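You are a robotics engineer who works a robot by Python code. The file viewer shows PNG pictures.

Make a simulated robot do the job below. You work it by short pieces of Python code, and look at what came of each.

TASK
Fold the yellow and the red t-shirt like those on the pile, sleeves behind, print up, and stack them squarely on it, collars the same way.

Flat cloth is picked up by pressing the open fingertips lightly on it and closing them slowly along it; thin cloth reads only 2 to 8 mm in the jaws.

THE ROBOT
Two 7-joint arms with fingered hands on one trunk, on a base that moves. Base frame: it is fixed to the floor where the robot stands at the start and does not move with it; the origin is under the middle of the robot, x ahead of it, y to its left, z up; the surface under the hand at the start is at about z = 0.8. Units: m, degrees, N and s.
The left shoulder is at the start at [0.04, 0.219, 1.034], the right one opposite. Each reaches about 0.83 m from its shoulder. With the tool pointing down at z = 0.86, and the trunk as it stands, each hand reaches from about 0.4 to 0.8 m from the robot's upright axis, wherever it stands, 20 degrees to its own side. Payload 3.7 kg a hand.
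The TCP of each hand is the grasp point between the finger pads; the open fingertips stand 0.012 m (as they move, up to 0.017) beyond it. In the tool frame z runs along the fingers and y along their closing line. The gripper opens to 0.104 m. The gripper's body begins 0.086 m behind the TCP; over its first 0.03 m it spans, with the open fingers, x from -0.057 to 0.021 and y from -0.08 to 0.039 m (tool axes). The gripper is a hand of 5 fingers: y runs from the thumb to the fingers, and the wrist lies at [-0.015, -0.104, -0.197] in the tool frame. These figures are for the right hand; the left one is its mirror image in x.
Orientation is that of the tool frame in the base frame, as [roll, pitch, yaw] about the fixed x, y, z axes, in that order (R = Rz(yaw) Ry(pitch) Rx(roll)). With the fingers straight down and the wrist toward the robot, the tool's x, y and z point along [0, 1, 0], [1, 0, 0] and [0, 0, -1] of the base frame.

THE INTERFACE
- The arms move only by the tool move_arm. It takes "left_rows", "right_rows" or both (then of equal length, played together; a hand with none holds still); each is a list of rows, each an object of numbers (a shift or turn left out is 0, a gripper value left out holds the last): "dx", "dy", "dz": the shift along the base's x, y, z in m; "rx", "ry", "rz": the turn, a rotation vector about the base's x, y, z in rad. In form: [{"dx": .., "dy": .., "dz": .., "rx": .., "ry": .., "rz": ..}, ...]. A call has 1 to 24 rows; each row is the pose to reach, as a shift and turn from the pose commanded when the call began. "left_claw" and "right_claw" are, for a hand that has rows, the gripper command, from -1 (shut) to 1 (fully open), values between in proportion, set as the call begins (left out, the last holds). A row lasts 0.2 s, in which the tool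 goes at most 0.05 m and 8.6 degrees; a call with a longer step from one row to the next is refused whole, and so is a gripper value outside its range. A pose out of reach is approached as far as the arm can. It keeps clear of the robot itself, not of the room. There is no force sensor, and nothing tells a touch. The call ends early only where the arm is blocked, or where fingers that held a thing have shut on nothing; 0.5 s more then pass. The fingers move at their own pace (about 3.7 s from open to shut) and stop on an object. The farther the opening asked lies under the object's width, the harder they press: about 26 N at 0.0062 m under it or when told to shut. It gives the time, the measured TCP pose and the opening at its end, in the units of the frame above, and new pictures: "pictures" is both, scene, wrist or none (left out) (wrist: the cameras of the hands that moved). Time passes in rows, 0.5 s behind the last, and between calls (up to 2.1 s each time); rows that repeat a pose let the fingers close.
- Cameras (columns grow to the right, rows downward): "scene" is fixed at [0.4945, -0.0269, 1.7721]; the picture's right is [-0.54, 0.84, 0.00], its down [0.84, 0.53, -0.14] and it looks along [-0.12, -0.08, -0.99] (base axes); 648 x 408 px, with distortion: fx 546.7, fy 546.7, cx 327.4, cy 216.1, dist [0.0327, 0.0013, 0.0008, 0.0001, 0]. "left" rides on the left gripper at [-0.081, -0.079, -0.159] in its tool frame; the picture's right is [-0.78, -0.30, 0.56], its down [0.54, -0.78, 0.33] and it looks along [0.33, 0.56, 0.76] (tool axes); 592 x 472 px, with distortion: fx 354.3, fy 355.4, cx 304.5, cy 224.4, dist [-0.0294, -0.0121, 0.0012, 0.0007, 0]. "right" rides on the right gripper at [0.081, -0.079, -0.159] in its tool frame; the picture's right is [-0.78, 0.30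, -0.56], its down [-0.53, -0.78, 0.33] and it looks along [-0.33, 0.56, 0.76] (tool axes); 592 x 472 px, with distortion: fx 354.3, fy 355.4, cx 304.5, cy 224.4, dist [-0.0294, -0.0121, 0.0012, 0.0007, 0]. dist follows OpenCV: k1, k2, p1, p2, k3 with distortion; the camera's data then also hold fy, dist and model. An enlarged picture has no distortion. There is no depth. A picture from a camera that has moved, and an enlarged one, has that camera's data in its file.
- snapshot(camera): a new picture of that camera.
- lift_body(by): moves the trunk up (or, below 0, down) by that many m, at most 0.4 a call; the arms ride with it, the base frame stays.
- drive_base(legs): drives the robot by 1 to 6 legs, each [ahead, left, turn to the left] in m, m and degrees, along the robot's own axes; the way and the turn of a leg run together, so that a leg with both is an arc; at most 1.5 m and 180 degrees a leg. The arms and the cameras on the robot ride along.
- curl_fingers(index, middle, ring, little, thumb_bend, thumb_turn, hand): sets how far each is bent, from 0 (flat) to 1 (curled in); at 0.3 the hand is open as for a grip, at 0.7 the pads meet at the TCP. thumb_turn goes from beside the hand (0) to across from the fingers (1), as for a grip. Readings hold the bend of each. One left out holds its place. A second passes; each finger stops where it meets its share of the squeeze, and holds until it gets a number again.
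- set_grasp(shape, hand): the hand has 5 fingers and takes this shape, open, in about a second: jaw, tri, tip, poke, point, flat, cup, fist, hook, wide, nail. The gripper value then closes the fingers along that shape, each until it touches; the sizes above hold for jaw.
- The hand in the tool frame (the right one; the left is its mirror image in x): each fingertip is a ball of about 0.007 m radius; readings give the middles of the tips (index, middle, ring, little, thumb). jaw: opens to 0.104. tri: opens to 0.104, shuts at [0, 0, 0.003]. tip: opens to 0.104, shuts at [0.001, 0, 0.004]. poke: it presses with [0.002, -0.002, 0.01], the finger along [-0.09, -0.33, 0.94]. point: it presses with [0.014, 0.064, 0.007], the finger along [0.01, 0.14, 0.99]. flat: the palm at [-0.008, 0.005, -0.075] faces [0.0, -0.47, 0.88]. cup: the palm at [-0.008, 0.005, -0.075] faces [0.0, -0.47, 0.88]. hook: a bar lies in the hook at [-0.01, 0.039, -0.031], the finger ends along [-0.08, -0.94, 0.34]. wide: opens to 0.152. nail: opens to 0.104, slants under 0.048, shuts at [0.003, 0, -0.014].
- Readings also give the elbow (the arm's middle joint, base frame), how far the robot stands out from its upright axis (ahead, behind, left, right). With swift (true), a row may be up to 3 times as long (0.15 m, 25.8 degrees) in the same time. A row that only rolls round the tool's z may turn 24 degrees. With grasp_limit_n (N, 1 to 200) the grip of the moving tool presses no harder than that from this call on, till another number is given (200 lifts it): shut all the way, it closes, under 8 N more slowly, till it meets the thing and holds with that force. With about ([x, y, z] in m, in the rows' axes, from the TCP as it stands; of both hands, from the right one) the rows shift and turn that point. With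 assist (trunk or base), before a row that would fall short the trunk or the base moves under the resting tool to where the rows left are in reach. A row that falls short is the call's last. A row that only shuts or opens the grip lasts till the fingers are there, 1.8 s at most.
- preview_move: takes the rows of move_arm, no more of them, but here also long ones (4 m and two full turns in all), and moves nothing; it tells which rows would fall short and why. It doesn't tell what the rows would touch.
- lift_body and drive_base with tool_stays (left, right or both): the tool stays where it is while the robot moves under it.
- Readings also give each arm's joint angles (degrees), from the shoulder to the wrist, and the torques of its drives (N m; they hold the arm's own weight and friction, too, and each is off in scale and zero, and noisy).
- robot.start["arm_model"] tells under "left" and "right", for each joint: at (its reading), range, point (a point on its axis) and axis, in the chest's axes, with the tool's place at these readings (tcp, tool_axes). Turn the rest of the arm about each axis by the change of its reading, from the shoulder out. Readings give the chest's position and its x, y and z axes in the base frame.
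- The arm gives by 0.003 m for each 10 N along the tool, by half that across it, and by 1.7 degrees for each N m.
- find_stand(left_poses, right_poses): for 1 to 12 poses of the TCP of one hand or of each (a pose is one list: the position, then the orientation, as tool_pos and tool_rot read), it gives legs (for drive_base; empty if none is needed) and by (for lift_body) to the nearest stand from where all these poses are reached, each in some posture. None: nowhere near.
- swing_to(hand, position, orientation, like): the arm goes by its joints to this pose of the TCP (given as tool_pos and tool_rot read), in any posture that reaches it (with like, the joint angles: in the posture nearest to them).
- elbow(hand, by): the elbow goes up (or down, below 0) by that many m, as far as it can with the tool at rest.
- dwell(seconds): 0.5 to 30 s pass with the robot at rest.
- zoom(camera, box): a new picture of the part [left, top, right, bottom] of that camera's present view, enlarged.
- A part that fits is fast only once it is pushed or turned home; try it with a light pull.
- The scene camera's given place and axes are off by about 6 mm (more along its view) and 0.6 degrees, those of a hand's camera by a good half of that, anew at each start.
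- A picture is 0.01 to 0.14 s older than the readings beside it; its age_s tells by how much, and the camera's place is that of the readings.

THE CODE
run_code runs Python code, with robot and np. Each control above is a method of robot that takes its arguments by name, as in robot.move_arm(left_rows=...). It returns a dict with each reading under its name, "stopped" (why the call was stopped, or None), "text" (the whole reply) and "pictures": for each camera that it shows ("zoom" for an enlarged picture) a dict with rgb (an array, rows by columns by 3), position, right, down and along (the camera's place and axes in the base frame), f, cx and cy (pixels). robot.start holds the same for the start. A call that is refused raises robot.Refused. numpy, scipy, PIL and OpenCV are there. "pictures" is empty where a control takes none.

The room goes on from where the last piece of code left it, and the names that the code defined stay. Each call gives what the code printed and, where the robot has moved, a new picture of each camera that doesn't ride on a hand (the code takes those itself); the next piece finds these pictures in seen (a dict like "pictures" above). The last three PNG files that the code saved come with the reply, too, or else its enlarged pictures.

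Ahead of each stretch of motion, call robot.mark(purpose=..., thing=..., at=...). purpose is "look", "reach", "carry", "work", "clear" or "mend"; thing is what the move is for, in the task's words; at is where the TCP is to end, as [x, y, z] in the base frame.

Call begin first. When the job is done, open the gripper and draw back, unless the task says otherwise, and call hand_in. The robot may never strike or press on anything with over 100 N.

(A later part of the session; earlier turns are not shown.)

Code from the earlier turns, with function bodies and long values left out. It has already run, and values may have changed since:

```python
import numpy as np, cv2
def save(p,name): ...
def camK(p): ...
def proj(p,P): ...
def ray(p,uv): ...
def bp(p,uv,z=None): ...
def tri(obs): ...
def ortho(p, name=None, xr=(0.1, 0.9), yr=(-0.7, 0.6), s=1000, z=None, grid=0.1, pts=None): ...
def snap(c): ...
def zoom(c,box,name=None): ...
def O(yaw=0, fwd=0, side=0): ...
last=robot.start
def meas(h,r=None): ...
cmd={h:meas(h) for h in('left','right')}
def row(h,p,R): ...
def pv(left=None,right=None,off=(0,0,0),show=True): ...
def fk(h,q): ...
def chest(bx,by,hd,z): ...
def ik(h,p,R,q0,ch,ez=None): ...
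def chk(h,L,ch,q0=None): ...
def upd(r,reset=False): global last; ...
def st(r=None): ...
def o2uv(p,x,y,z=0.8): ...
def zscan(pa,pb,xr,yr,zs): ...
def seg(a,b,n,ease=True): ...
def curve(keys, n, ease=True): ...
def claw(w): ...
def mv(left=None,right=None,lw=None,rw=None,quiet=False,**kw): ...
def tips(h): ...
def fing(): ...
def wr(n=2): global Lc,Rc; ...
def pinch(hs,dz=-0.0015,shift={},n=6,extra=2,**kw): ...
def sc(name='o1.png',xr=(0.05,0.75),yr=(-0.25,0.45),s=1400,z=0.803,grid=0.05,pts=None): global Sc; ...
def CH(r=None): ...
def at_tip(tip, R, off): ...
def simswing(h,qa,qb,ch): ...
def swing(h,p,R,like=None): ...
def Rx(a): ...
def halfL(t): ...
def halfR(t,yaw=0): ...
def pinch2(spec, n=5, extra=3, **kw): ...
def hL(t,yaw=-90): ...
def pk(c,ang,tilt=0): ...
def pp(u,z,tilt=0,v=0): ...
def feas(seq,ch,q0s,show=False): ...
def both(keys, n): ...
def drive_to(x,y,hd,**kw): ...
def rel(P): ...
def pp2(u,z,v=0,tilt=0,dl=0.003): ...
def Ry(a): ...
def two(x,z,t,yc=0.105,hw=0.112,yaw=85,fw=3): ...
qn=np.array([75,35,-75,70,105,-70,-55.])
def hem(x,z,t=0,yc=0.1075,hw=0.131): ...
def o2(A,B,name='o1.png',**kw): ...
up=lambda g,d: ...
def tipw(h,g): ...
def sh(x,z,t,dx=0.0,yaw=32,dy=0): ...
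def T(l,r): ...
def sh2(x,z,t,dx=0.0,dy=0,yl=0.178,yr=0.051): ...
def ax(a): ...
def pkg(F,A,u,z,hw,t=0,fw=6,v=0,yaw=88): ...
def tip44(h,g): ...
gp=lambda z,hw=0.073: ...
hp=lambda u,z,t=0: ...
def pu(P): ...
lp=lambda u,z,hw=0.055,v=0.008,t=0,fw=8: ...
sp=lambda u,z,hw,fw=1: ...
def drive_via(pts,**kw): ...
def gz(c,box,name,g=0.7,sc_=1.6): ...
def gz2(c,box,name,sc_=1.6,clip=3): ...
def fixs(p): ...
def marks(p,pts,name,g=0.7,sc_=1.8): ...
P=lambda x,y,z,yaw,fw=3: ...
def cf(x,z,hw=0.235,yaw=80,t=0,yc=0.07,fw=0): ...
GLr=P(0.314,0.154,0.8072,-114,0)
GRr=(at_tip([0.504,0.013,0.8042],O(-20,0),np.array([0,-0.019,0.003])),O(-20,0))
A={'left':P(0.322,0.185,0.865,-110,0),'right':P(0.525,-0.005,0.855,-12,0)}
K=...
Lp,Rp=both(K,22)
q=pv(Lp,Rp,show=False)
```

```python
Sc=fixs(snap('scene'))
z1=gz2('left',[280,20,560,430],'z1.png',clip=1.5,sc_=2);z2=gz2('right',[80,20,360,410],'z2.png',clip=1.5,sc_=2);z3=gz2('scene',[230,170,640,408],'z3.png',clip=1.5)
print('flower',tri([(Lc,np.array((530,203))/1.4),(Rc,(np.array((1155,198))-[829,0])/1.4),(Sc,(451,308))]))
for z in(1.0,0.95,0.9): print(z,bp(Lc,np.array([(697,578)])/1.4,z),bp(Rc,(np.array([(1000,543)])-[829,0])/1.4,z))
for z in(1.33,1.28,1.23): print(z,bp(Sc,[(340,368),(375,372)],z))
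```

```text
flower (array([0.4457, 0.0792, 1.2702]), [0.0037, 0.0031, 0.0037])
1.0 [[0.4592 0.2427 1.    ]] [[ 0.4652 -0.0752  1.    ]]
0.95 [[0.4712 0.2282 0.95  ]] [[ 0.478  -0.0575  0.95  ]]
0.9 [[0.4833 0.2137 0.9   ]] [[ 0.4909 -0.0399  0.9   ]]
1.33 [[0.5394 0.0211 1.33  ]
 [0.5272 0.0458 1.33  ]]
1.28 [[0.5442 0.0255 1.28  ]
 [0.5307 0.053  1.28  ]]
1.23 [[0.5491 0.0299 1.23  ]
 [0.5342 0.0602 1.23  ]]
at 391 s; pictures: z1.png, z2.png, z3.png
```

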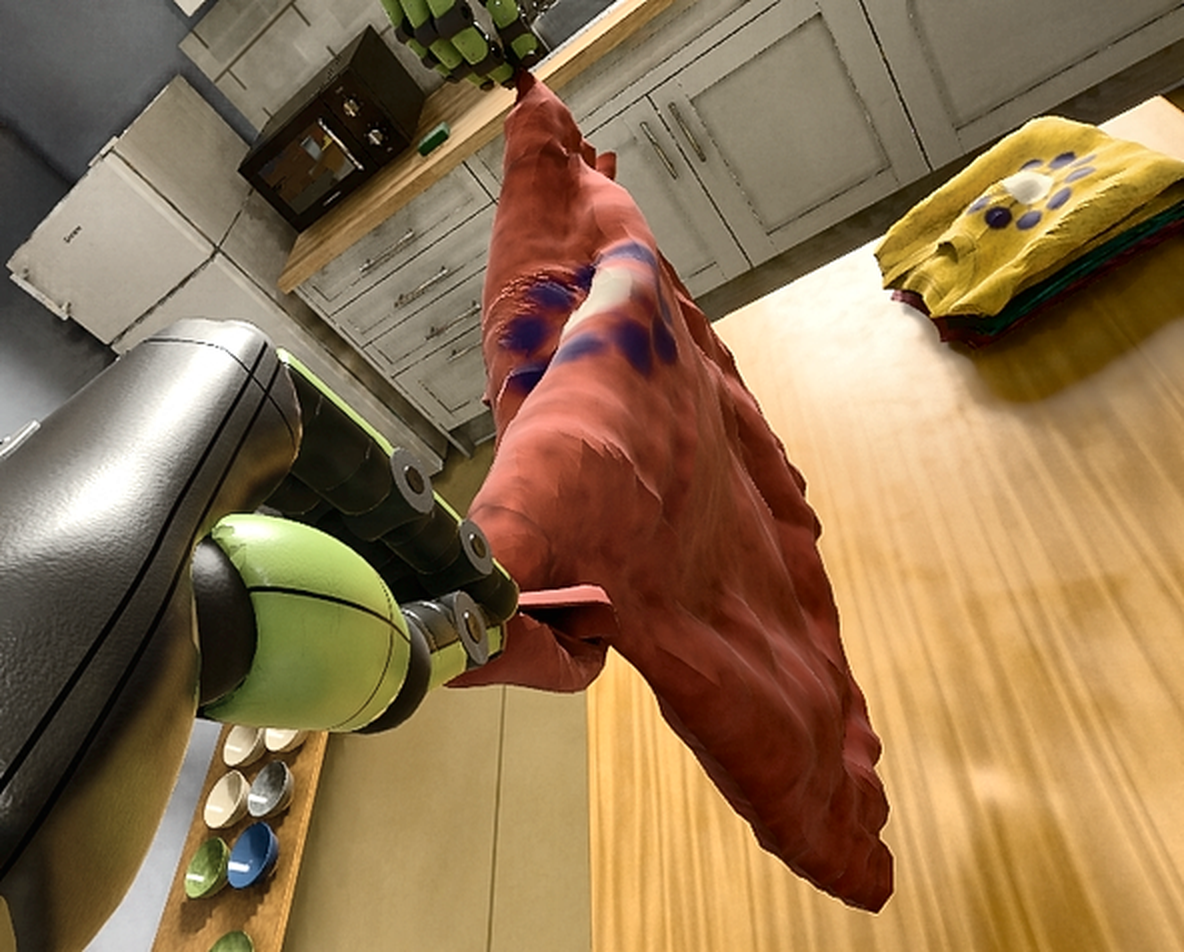

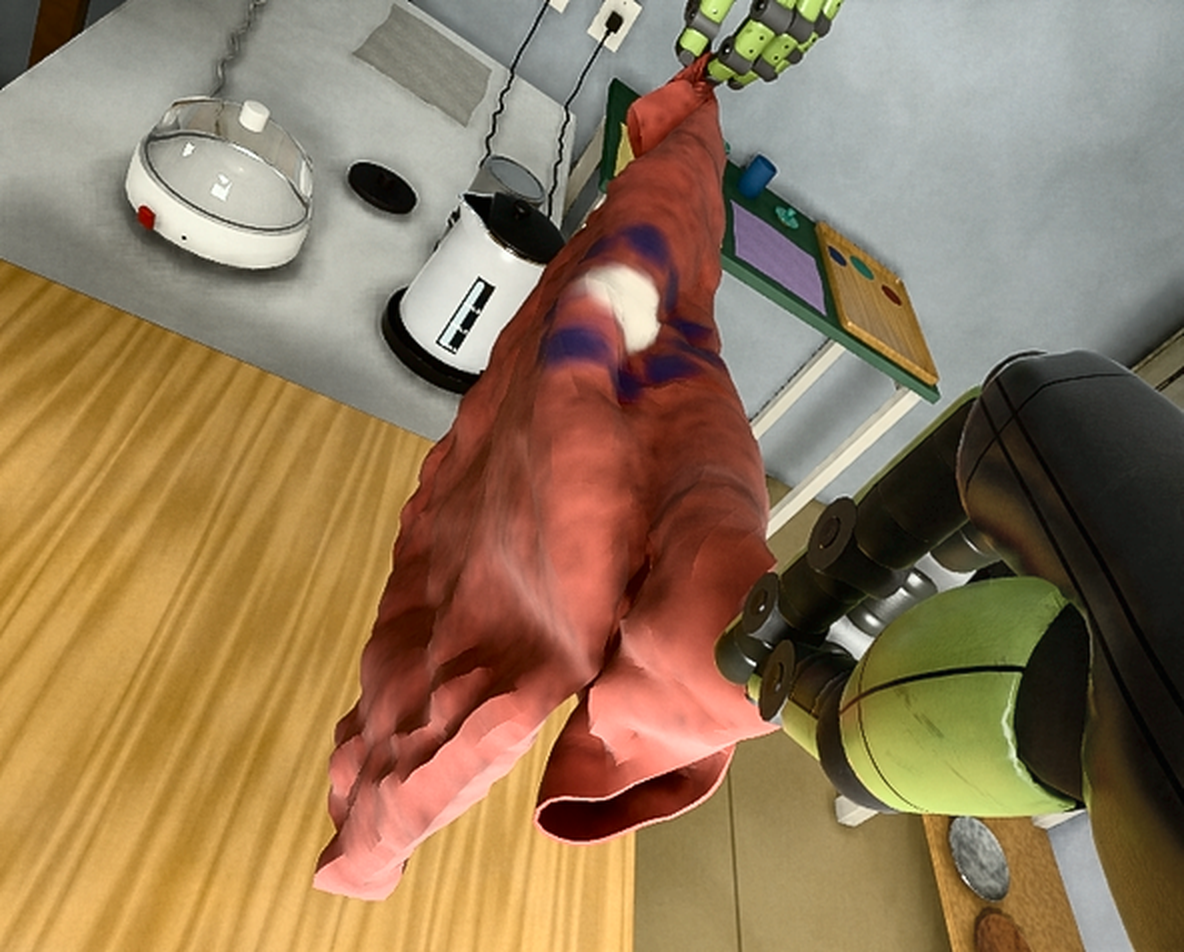

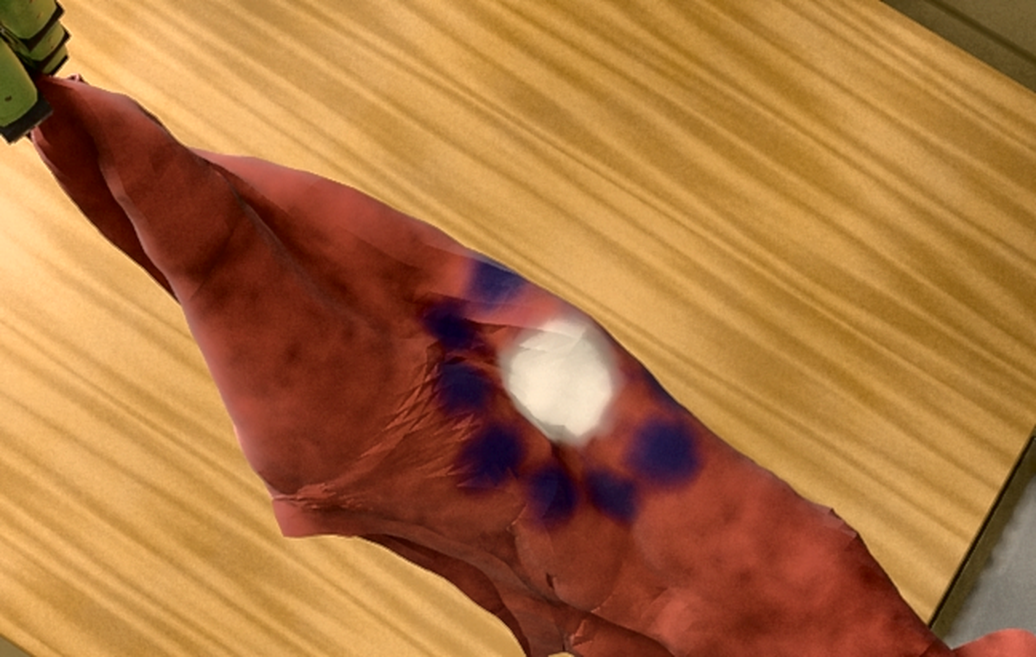

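```python
q0={h:last[h+'_joint angles'] for h in('left','right')}
c2=lambda x,z,hw=0.21,fw=15,t=0: cf(x,z,hw,76,t,0.07,fw)
S1=[c2(0.54,1.25,0.205,20),c2(0.585,1.175,0.21,20),c2(0.48,1.10),c2(0.40,1.025,0.215)]
print(feas(S1,chest(-0.028,0.07,0,1.22),q0,True))
S2=[c2(0.30,1.025,0.215),c2(0.25,0.92,0.22,10),c2(0.19,0.83,0.225,5)]
for cz in(1.22,1.13): print(feas(S2,chest(-0.13,0.07,0,cz),{'left':qn,'right':qn},True))
```

```text
left [0.54  0.275 1.25 ] err 0.000 0.0 [ 93  39 -53  57 117 -89 -49] elb [0.27 0.48 1.25]
left [0.585 0.28  1.175] err 0.000 0.0 [ 88  34 -55  44 116 -87 -61] elb [0.28 0.45 1.22]
left [0.48 0.28 1.1 ] err 0.000 0.0 [ 72  55 -56  87 117 -73 -48] elb [0.2  0.54 1.17]
left [0.4   0.285 1.025] err 0.000 0.0 [ 59  70 -58 107 119 -59 -52] elb [0.12 0.58 1.16]
right [ 0.54  -0.135  1.25 ] err 0.000 0.0 [ 87  34 -37  57 105 -95 -46] elb [ 0.28 -0.32  1.22]
right [ 0.585 -0.14   1.175] err 0.000 0.0 [ 84  30 -39  44 103 -92 -60] elb [ 0.29 -0.3   1.21]
right [ 0.48 -0.14  1.1 ] err 0.000 0.0 [ 62  49 -37  87 106 -82 -45] elb [ 0.21 -0.38  1.13]
right [ 0.4   -0.145  1.025] err 0.000 0.0 [ 41  63 -34 107 110 -68 -47] elb [ 0.13 -0.43  1.12]
(np.float64(0.0), {'left': (26, np.float64(1.16)), 'right': (20, np.float64(1.12))})
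left [0.3   0.285 1.025] err 0.000 0.0 [ 65  71 -66 106 122 -57 -54] elb [0.02 0.58 1.18]
left [0.25 0.29 0.92] err 0.000 0.0 [ 54  74 -73 113 114 -44 -58] elb [-0.    0.59  1.16]
left [0.19  0.295 0.83 ] err 0.000 0.0 [ 45  75 -81 116 102 -33 -57] elb [-0.02  0.59  1.15]
right [ 0.3   -0.145  1.025] err 0.000 0.0 [ 66  71 -66 106 122 -56 -54] elb [ 0.02 -0.44  1.18]
right [ 0.25 -0.15  0.92] err 0.000 0.0 [ 55  74 -74 113 114 -44 -58] elb [-0.   -0.45  1.17]
right [ 0.19  -0.155  0.83 ] err 0.000 0.0 [ 46  75 -82 116 102 -32 -57] elb [-0.02 -0.45  1.15]
(np.float64(0.0), {'left': (28, np.float64(1.15)), 'right': (28, np.float64(1.15))})
left [0.3   0.285 1.025] err 0.000 0.0 [ 77  70 -63 105 124 -66 -44] elb [0.03 0.58 1.11]
left [0.25 0.29 0.92] err 0.000 0.0 [ 67  78 -71 117 117 -54 -49] elb [-0.01  0.59  1.1 ]
left [0.19  0.295 0.83 ] err 0.000 0.0 [ 57  82 -79 125 105 -42 -49] elb [-0.04  0.6   1.1 ]
right [ 0.3   -0.145  1.025] err 0.000 0.0 [ 77  70 -63 105 124 -66 -44] elb [ 0.03 -0.44  1.11]
right [ 0.25 -0.15  0.92] err 0.000 0.0 [ 67  77 -71 117 117 -54 -49] elb [-0.01 -0.45  1.1 ]
right [ 0.19  -0.155  0.83 ] err 0.000 0.0 [ 57  82 -79 125 105 -42 -49] elb [-0.04 -0.46  1.1 ]
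(np.float64(0.0), {'left': (19, np.float64(1.1)), 'right': (19, np.float64(1.1))})
at 391 s; pictures: none, as the robot has not moved
```

```python
robot.mark(purpose='work',thing='red t-shirt',at=[0.19,0.295,0.83])
S1=[c2(0.54,1.25,0.205,20),c2(0.585,1.172,0.21,20),c2(0.48,1.09),c2(0.40,1.0,0.215)]
Lp,Rp=both([dict(cmd)]+S1,17);q=pv(Lp,Rp,show=False);print(q['text'][:100])
if 'every row' in q['text']: mv(Lp,Rp)
wr();Sc=fixs(snap('scene'));ortho(Sc,'o1.png',xr=(0.1,0.7),yr=(-0.25,0.35),s=1400,z=0.803,grid=0.05)
```

```text
every row is in reach
left fingertips at the last pose, as now bent (base frame): [[0.393, 0.279, 0.
t 394.9 stopped None base [-0.0366, 0.0687, -0.1] chest [-0.0291, 0.0708, 1.2196]
  left [0.3988, 0.2836, 1.0005] [165.1, 0.0, 14.1] w 0.0 cmd [0.4   0.285 1.   ] q [52.5, 68.6, -54.2, 106.6, 116.7, -57.4, -53.0] elb [0.119, 0.5791, 1.1499]
  right [0.399, -0.1459, 0.9999] [164.8, 0.0, 165.9] w 0.0 cmd [ 0.4   -0.145  1.   ] q [35.9, 61.5, -30.8, 106.1, 108.1, -67.5, -49.5] elb [0.117, -0.422, 1.1001]
at 396 s; pictures: scene, w.png, o1.png
```

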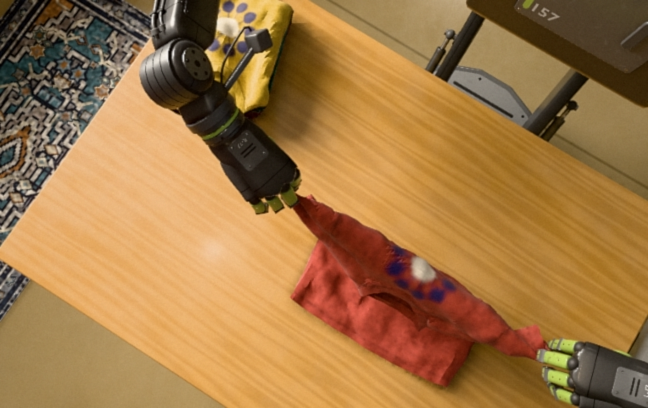

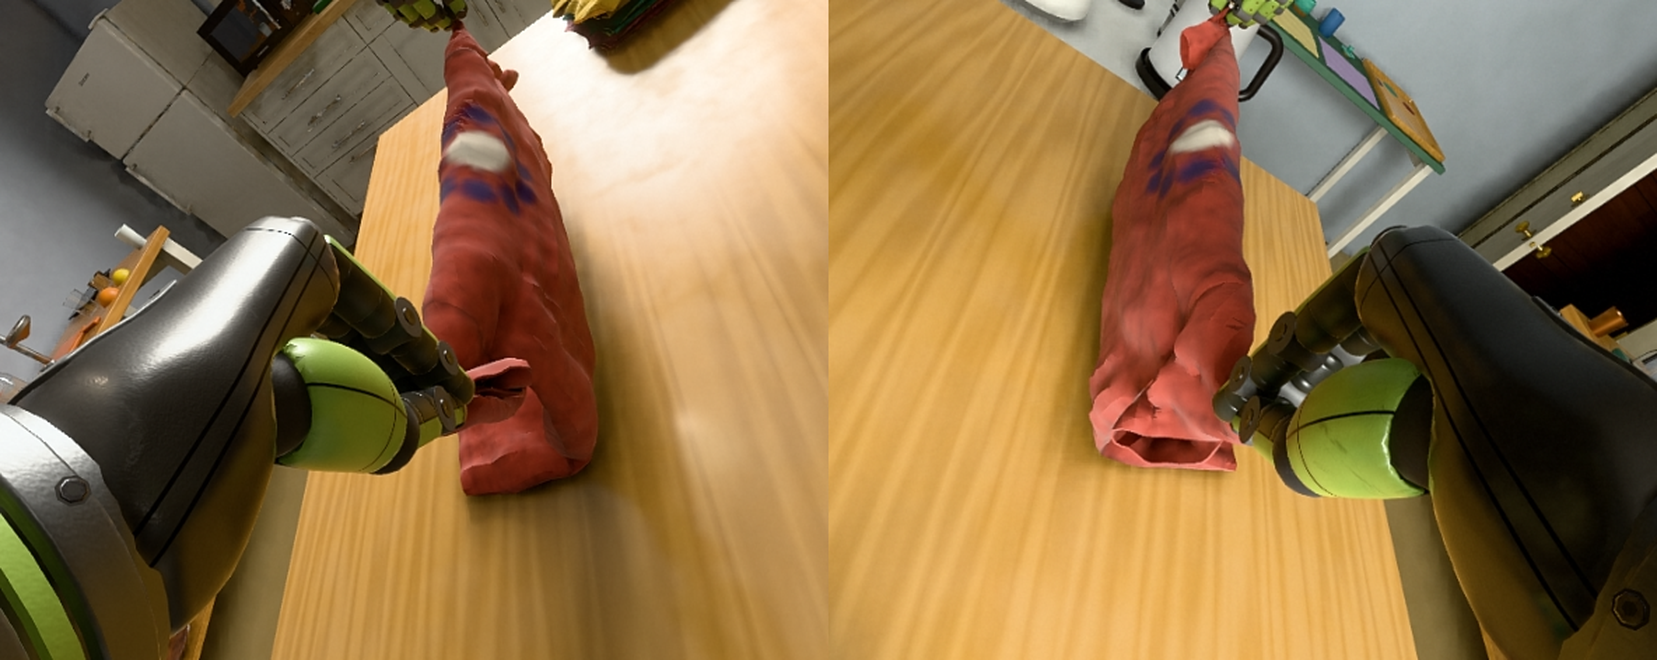

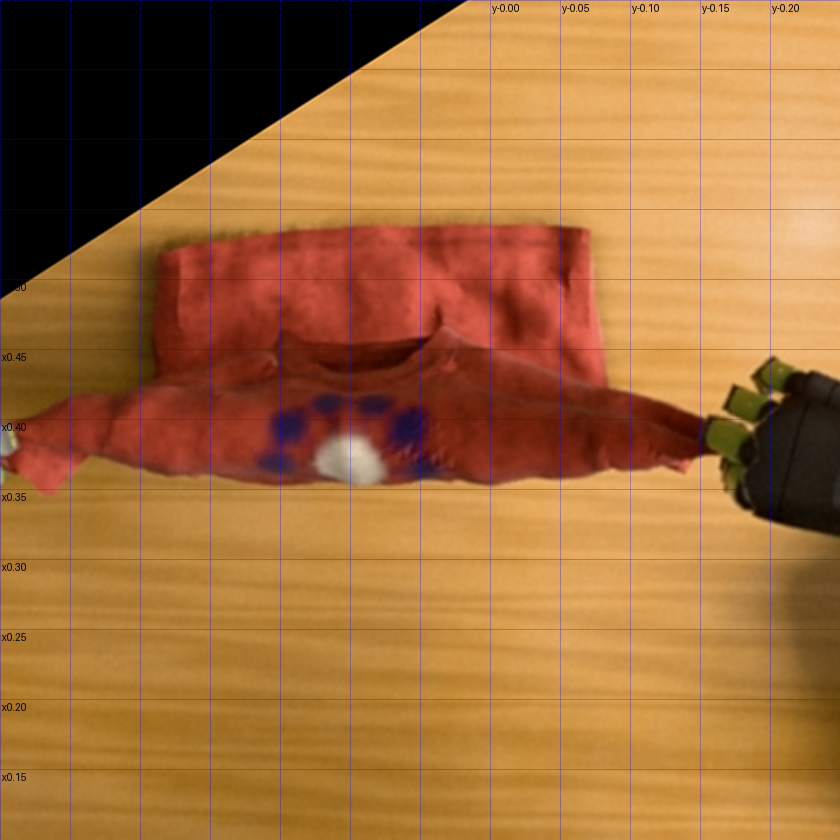

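```python
r=robot.drive_base(legs=[[-0.09,0,0]]);upd(r,True)
c3=lambda x,z,hw,fw,yc=0.078: cf(x,z,hw,76,0,yc,fw)
S2=[c3(0.255,0.915,0.22,10),c3(0.205,0.832,0.226,4)]
Lp,Rp=both([dict(cmd)]+S2,8);q=pv(Lp,Rp,show=False);print(q['text'][:100])
if 'every row' in q['text']: mv(Lp,Rp)
wr();Z=fixs(zoom('scene',[230,90,600,408]));ortho(Z,'o1.png',xr=(0.05,0.6),yr=(-0.22,0.36),s=1800,z=0.805,grid=0.05)
```

```text
every row is in reach
left fingertips at the last pose, as now bent (base frame): [[0.2, 0.299, 0.82
t 400.3 stopped None base [-0.1201, 0.0723, 0.0] chest [-0.1202, 0.0707, 1.2196]
  left [0.2056, 0.3041, 0.8319] [176.0, -0.2, 14.0] w 0.0 cmd [0.205 0.304 0.832] q [31.9, 74.5, -64.6, 115.2, 98.7, -38.1, -56.2] elb [-0.02, 0.591, 1.138]
  right [0.2061, -0.1479, 0.8316] [175.9, 0.1, 166.1] w 0.0 cmd [ 0.205 -0.148  0.832] q [11.5, 67.0, -38.8, 116.3, 89.1, -47.9, -51.4] elb [-0.0389, -0.436, 1.09]
at 400 s; pictures: scene, w.png, o1.png
```

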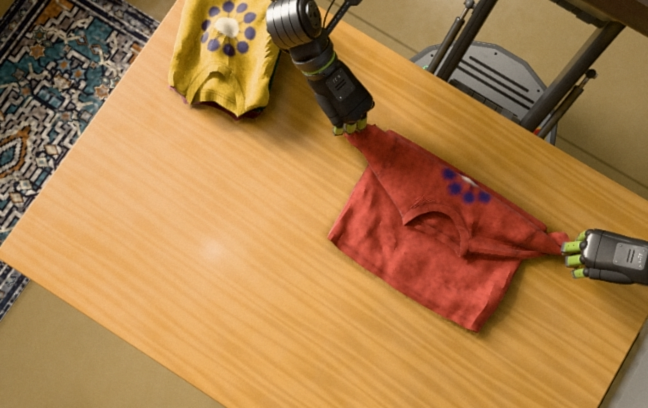

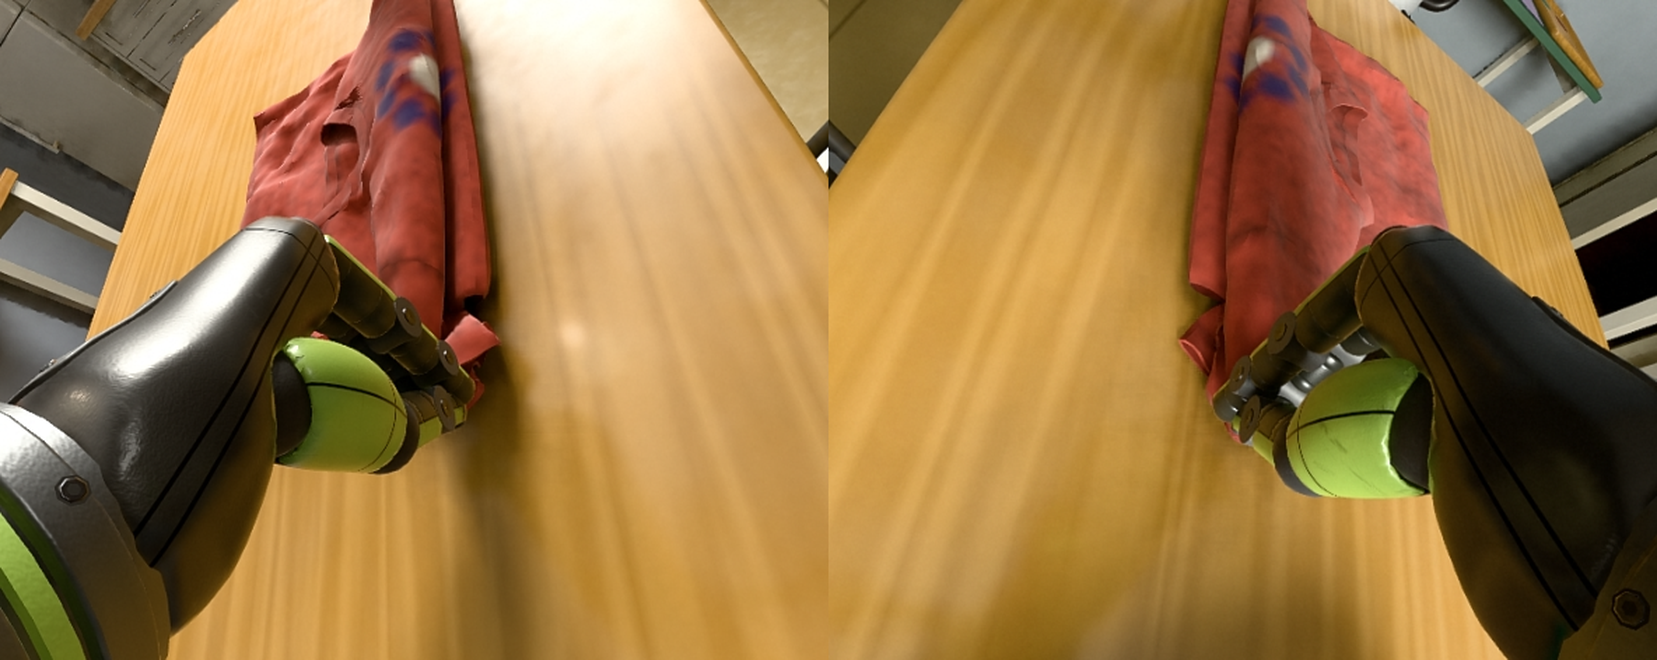

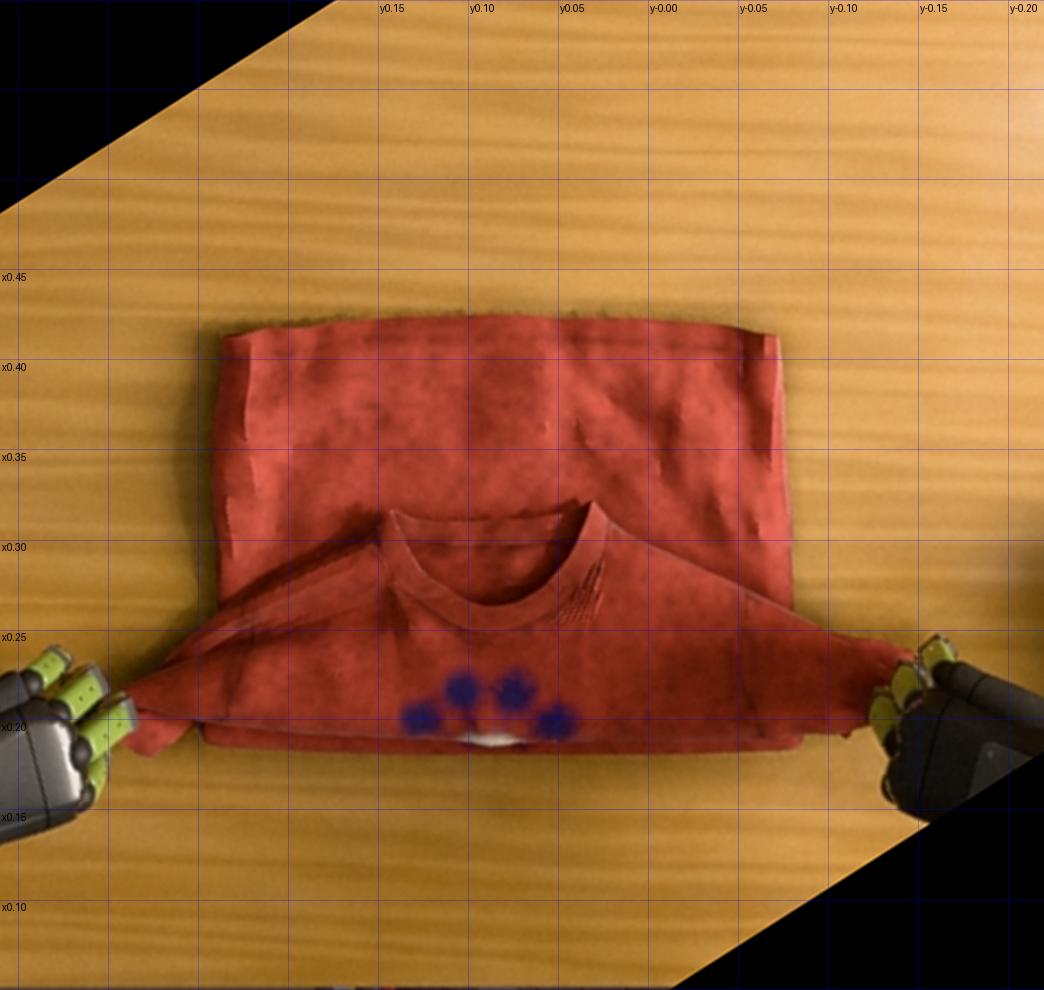

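```python
robot.mark(purpose='clear',thing='red t-shirt',at=[0.36,0.19,0.92])
pr=lambda x,z,hw=0.105,yaw=50,fw=1: cf(x,z,hw,yaw,0,0.082,fw)
K=[dict(cmd),c3(0.205,0.86,0.24,4),cf(0.29,0.915,0.18,62,0,0.08,2),pr(0.355,0.915)]
Lp,Rp=both(K,10);Lp=[cmd['left']]*3+Lp;Rp=[cmd['right']]*3+Rp
q=pv(Lp,Rp,show=False);print(q['text'][:100])
if 'every row' in q['text']: mv(Lp,Rp,0.03,0.03,quiet=True)
robot.mark(purpose='work',thing='red t-shirt',at=[0.49,0.187,0.809])
r=robot.lift_body(by=-0.085);upd(r,True);st()
wr()
```

```text
every row is in reach
left fingertips at the last pose, as now bent (base frame): [[0.353, 0.18, 0.9
t 405.9 stopped None base [-0.1202, 0.0723, 0.0] chest [-0.1191, 0.0708, 1.1345]
  left [0.3559, 0.1873, 0.8305] [178.8, 0.1, 39.9] w 0.0286 cmd [0.3559 0.1873 0.8305] q [54.4, 46.5, -64.4, 107.7, 63.5, -57.3, 5.4] elb [0.1119, 0.508, 1.007]
  right [0.356, -0.0225, 0.8303] [179.1, -0.2, 139.9] w 0.0297 cmd [ 0.356  -0.0225  0.8303] q [41.9, 36.1, -46.8, 107.3, 55.4, -70.0, 1.0] elb [0.1059, -0.323, 0.9471]
at 406 s; pictures: scene, w.png
```

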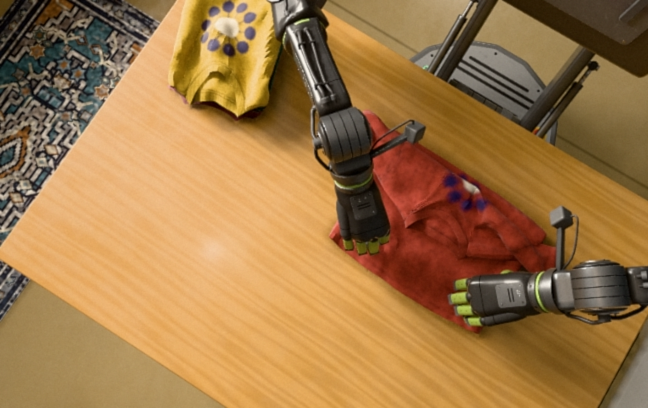

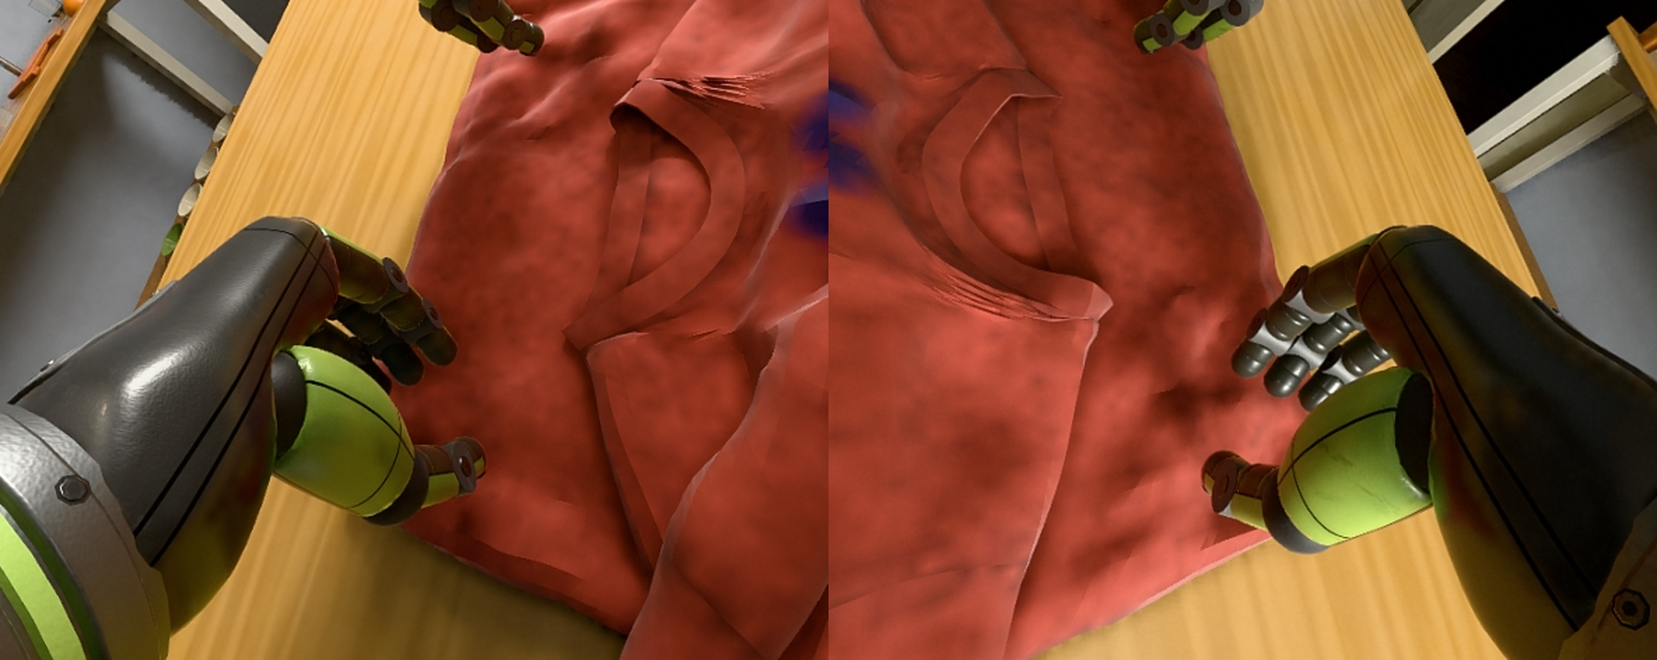

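```python
L1,R1=both([dict(cmd),pr(0.362,0.8075)],2)
L2,R2=both([pr(0.362,0.8075),pr(0.497,0.8075)],8)
L3,R3=both([pr(0.497,0.8075),pr(0.497,0.835),pr(0.49,0.87,0.095,45)],3)
q=pv(L1+L2+L3,R1+R2+R3,show=False);print(q['text'][:100])
if 'every row' in q['text']: mv(L1+L2+L3,R1+R2+R3)
wr();Z=fixs(zoom('scene',[200,110,570,408]));ortho(Z,'o1.png',xr=(0.15,0.65),yr=(-0.22,0.36),s=1800,z=0.805,grid=0.05)
```

```text
every row is in reach
left fingertips at the last pose, as now bent (base frame): [[0.502, 0.157, 0.
t 409.1 stopped None base [-0.1201, 0.0723, 0.0] chest [-0.1176, 0.0708, 1.135]
  left [0.4902, 0.1771, 0.8686] [179.2, 0.0, 45.2] w 0.0286 cmd [0.49  0.177 0.87 ] q [67.2, 29.9, -63.8, 75.1, 71.2, -60.4, -6.7] elb [0.1841, 0.4321, 1.0339]
  right [0.4901, -0.0137, 0.8686] [179.0, 0.3, 134.9] w 0.0294 cmd [ 0.49  -0.013  0.87 ] q [58.5, 21.9, -47.0, 75.0, 58.1, -69.7, -9.4] elb [0.1817, -0.2531, 0.991]
at 409 s; pictures: scene, w.png, o1.png
```

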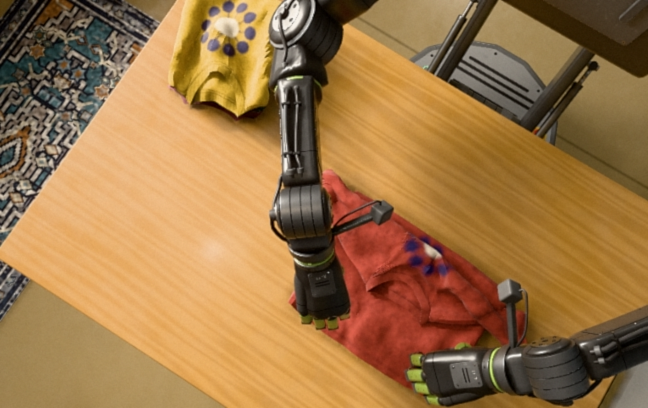

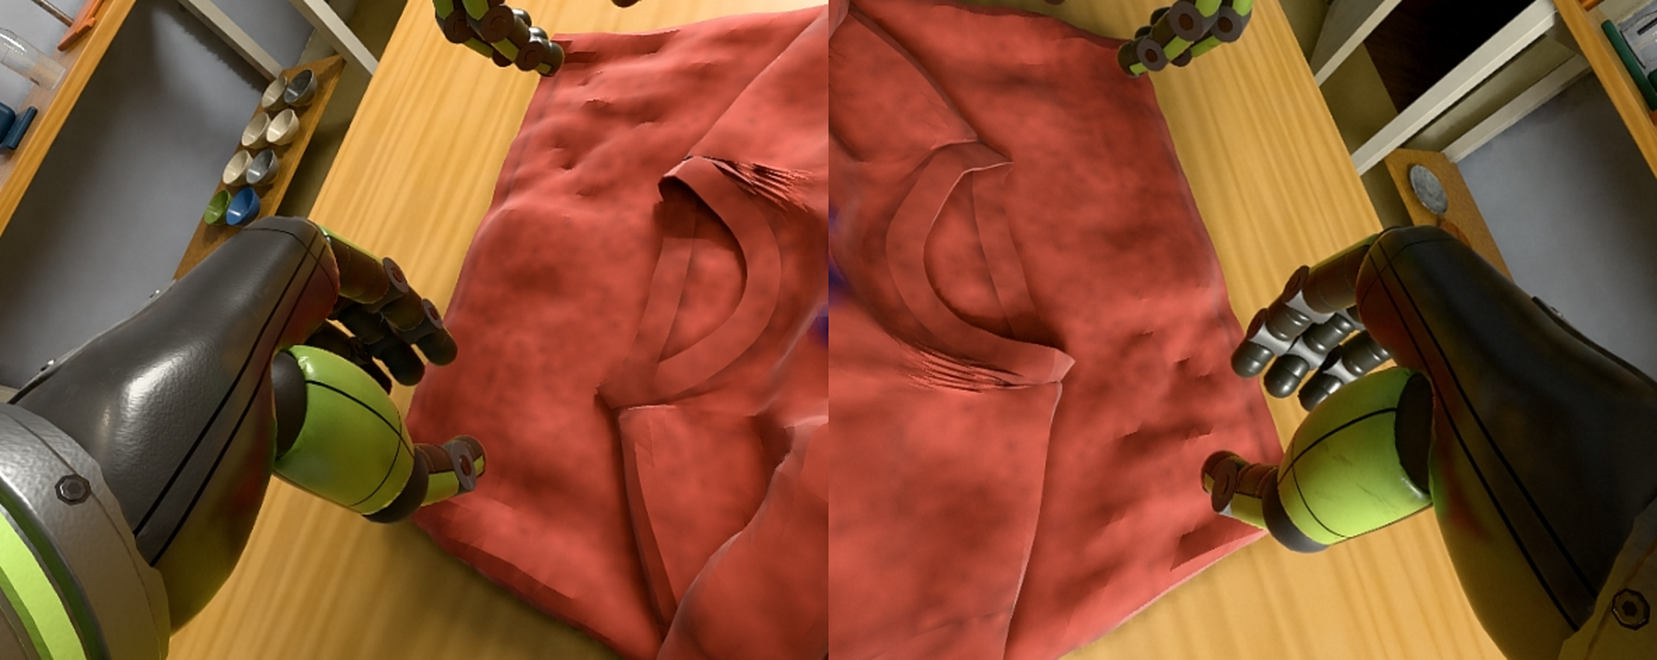

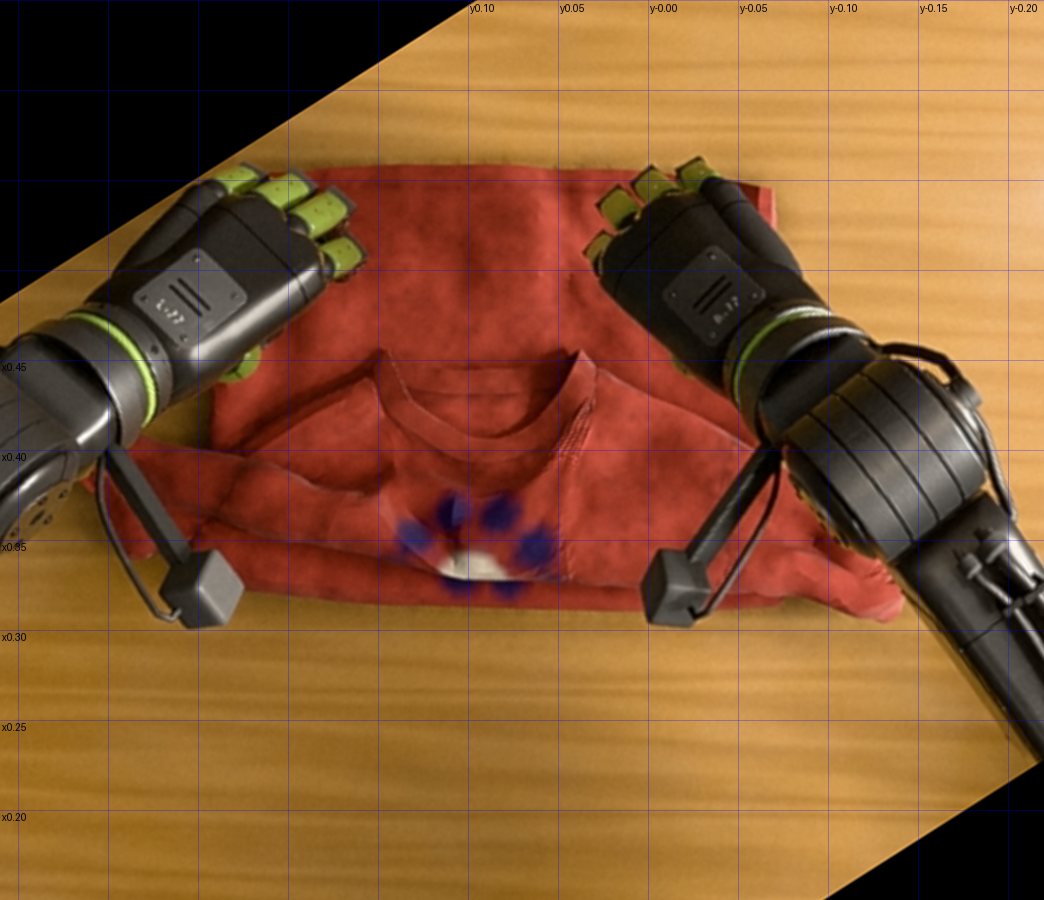

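```python
for n,l,r in(('L collar pt',(597,390),(1012,163)),('L collar base',(619,411),(976,141)),('R collar pt',(660,180),(1074,361)),('R collar base',(690,158),(1060,383)),('dimple',(597,100),(1160,404)),('dimple2',(578,213),(1165,366))):
    print(n,T(l,r))
z1=gz2('left',[390,90,592,330],'z1.png',clip=2,sc_=1.8);z2=gz2('right',[0,70,240,320],'z2.png',clip=2,sc_=1.8)
o2((Lc,(0.33,0.51),(-0.06,0.24),0.81,None),(Rc,(0.33,0.51),(-0.06,0.24),0.81,None),'o1.png',s=2700,grid=0.02)
```

```text
L collar pt (array([0.4572, 0.1447, 0.7924]), [0.0013, 0.0013])
L collar base (array([0.4416, 0.1521, 0.7999]), [0.0023, 0.0023])
R collar pt (array([0.4566, 0.0347, 0.797 ]), [0.0005, 0.0005])
R collar base (array([0.4449, 0.0253, 0.8021]), [0.0005, 0.0005])
dimple (array([0.4865, 0.0022, 0.8191]), [0.0058, 0.0058])
dimple2 (array([0.5235, 0.0282, 0.7484]), [0.0034, 0.0034])
at 409 s; pictures: z1.png, z2.png, o1.png
```

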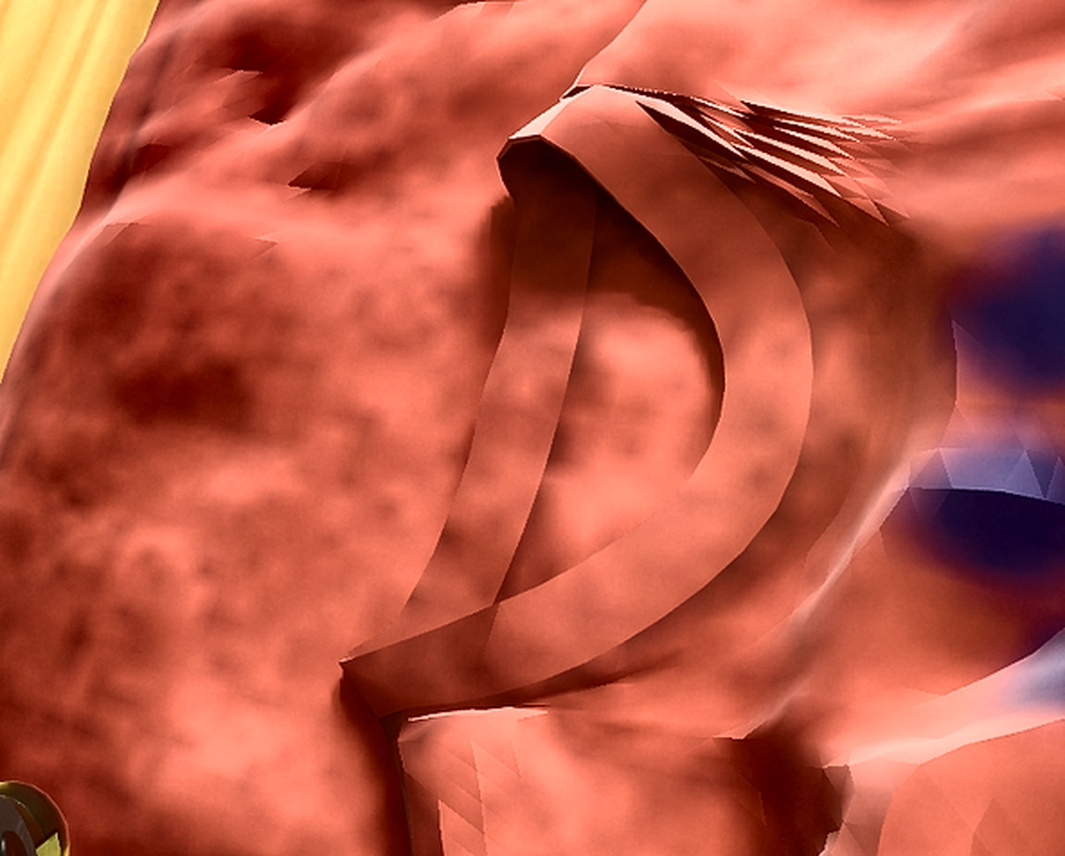

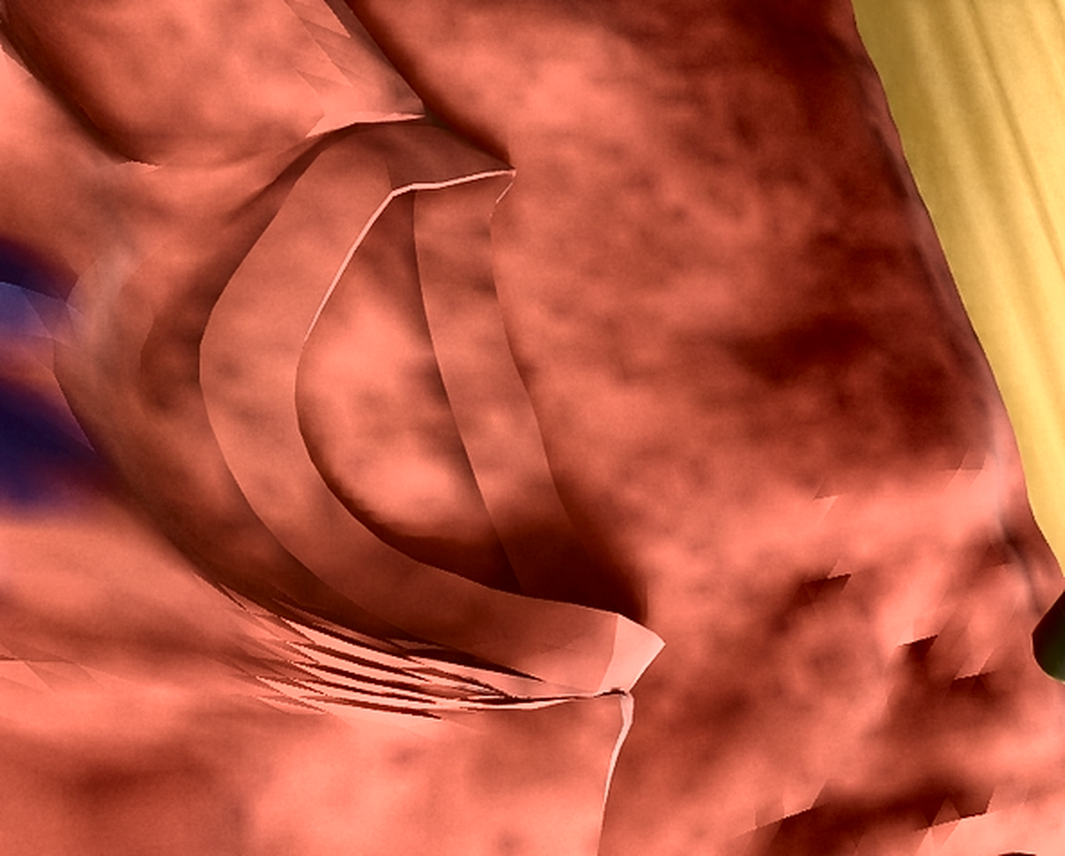

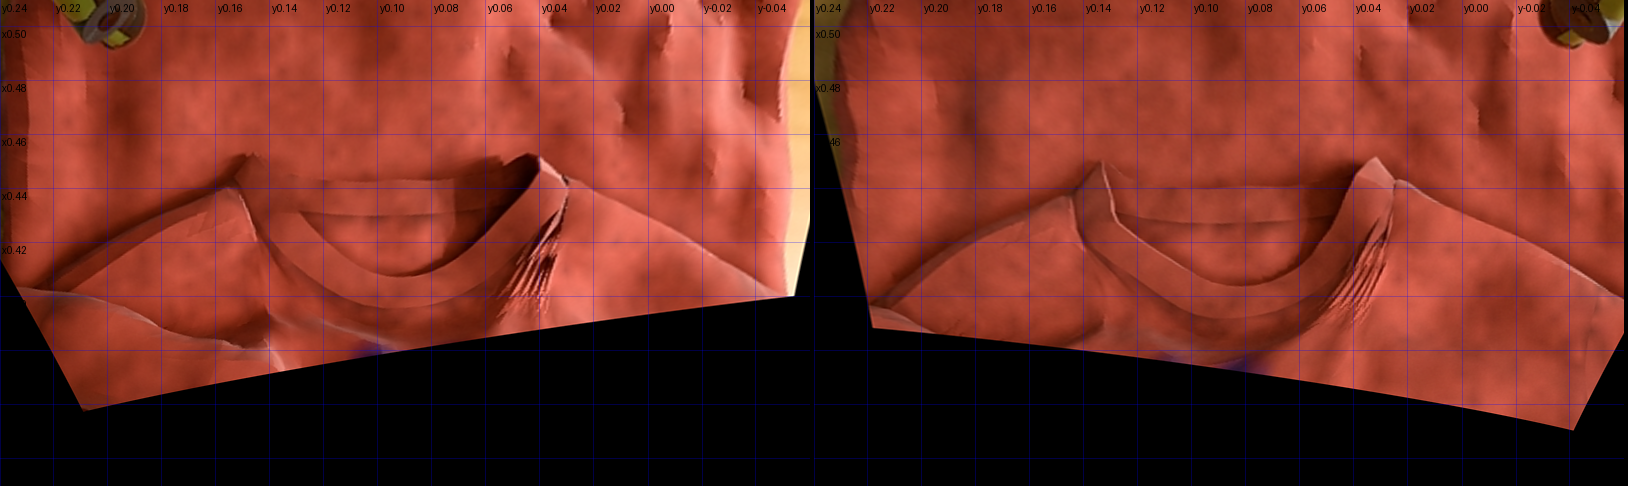

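```python
robot.mark(purpose='reach',thing='red t-shirt',at=[0.427,0.173,0.812])
TH36=np.array([0,-0.0255,0.003])
GL=(at_tip([0.404,0.182,0.8068],O(-20,5),TH36),O(-20,5));GR=(at_tip([0.404,-0.007,0.8072],O(20,5),TH36),O(20,5));print(GL[0],GR[0])
K=[dict(cmd),{'left':up(GL,0.035),'right':up(GR,0.035)},{'left':GL,'right':GR}]
Lp,Rp=both(K,7);q=pv(Lp,Rp,show=False);print(q['text'][:200])
if 'every row' in q['text']: mv(Lp,Rp,0.037,0.037);print(tips('left'));print(tips('right'));wr()
```

```text
[0.42762528 0.1734011  0.81201106] [0.42762528 0.0015989  0.81241106]
every row is in reach
left fingertips at the last pose, as now bent (base frame): [[0.447, 0.16, 0.809], [0.452, 0.176, 0.809], [0.458, 0.192, 0.812], [0.464, 0.205, 0.825], [0.406, 0.181, 0.806]]
rig
t 410.9 stopped None base [-0.1201, 0.0723, 0.0] chest [-0.119, 0.0709, 1.1339]
  left [0.4272, 0.1732, 0.8121] [175.1, -0.2, 70.1] w 0.0354 cmd [0.4276 0.1734 0.812 ] q [54.8, 36.3, -67.3, 99.7, 35.4, -61.8, 42.6] elb [0.1409, 0.4621, 0.9869]
  right [0.4266, 0.0014, 0.813] [175.1, 0.3, 110.0] w 0.0359 cmd [0.4276 0.0016 0.8124] q [43.5, 25.0, -50.9, 98.4, 27.0, -71.0, 32.6] elb [0.13, -0.2689, 0.93]
[[0.4501 0.1581 0.8104]
 [0.4547 0.1749 0.811 ]
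 [0.4608 0.191  0.8149]
 [0.4666 0.2053 0.8275]
 [0.4024 0.1826 0.807 ]]
[[ 4.498e-01  1.630e-02  8.105e-01]
 [ 4.550e-01  1.000e-04  8.109e-01]
 [ 4.605e-01 -1.530e-02  8.154e-01]
 [ 4.664e-01 -2.940e-02  8.272e-01]
 [ 4.018e-01 -8.100e-03  8.077e-01]]
at 411 s; pictures: scene, w.png
```

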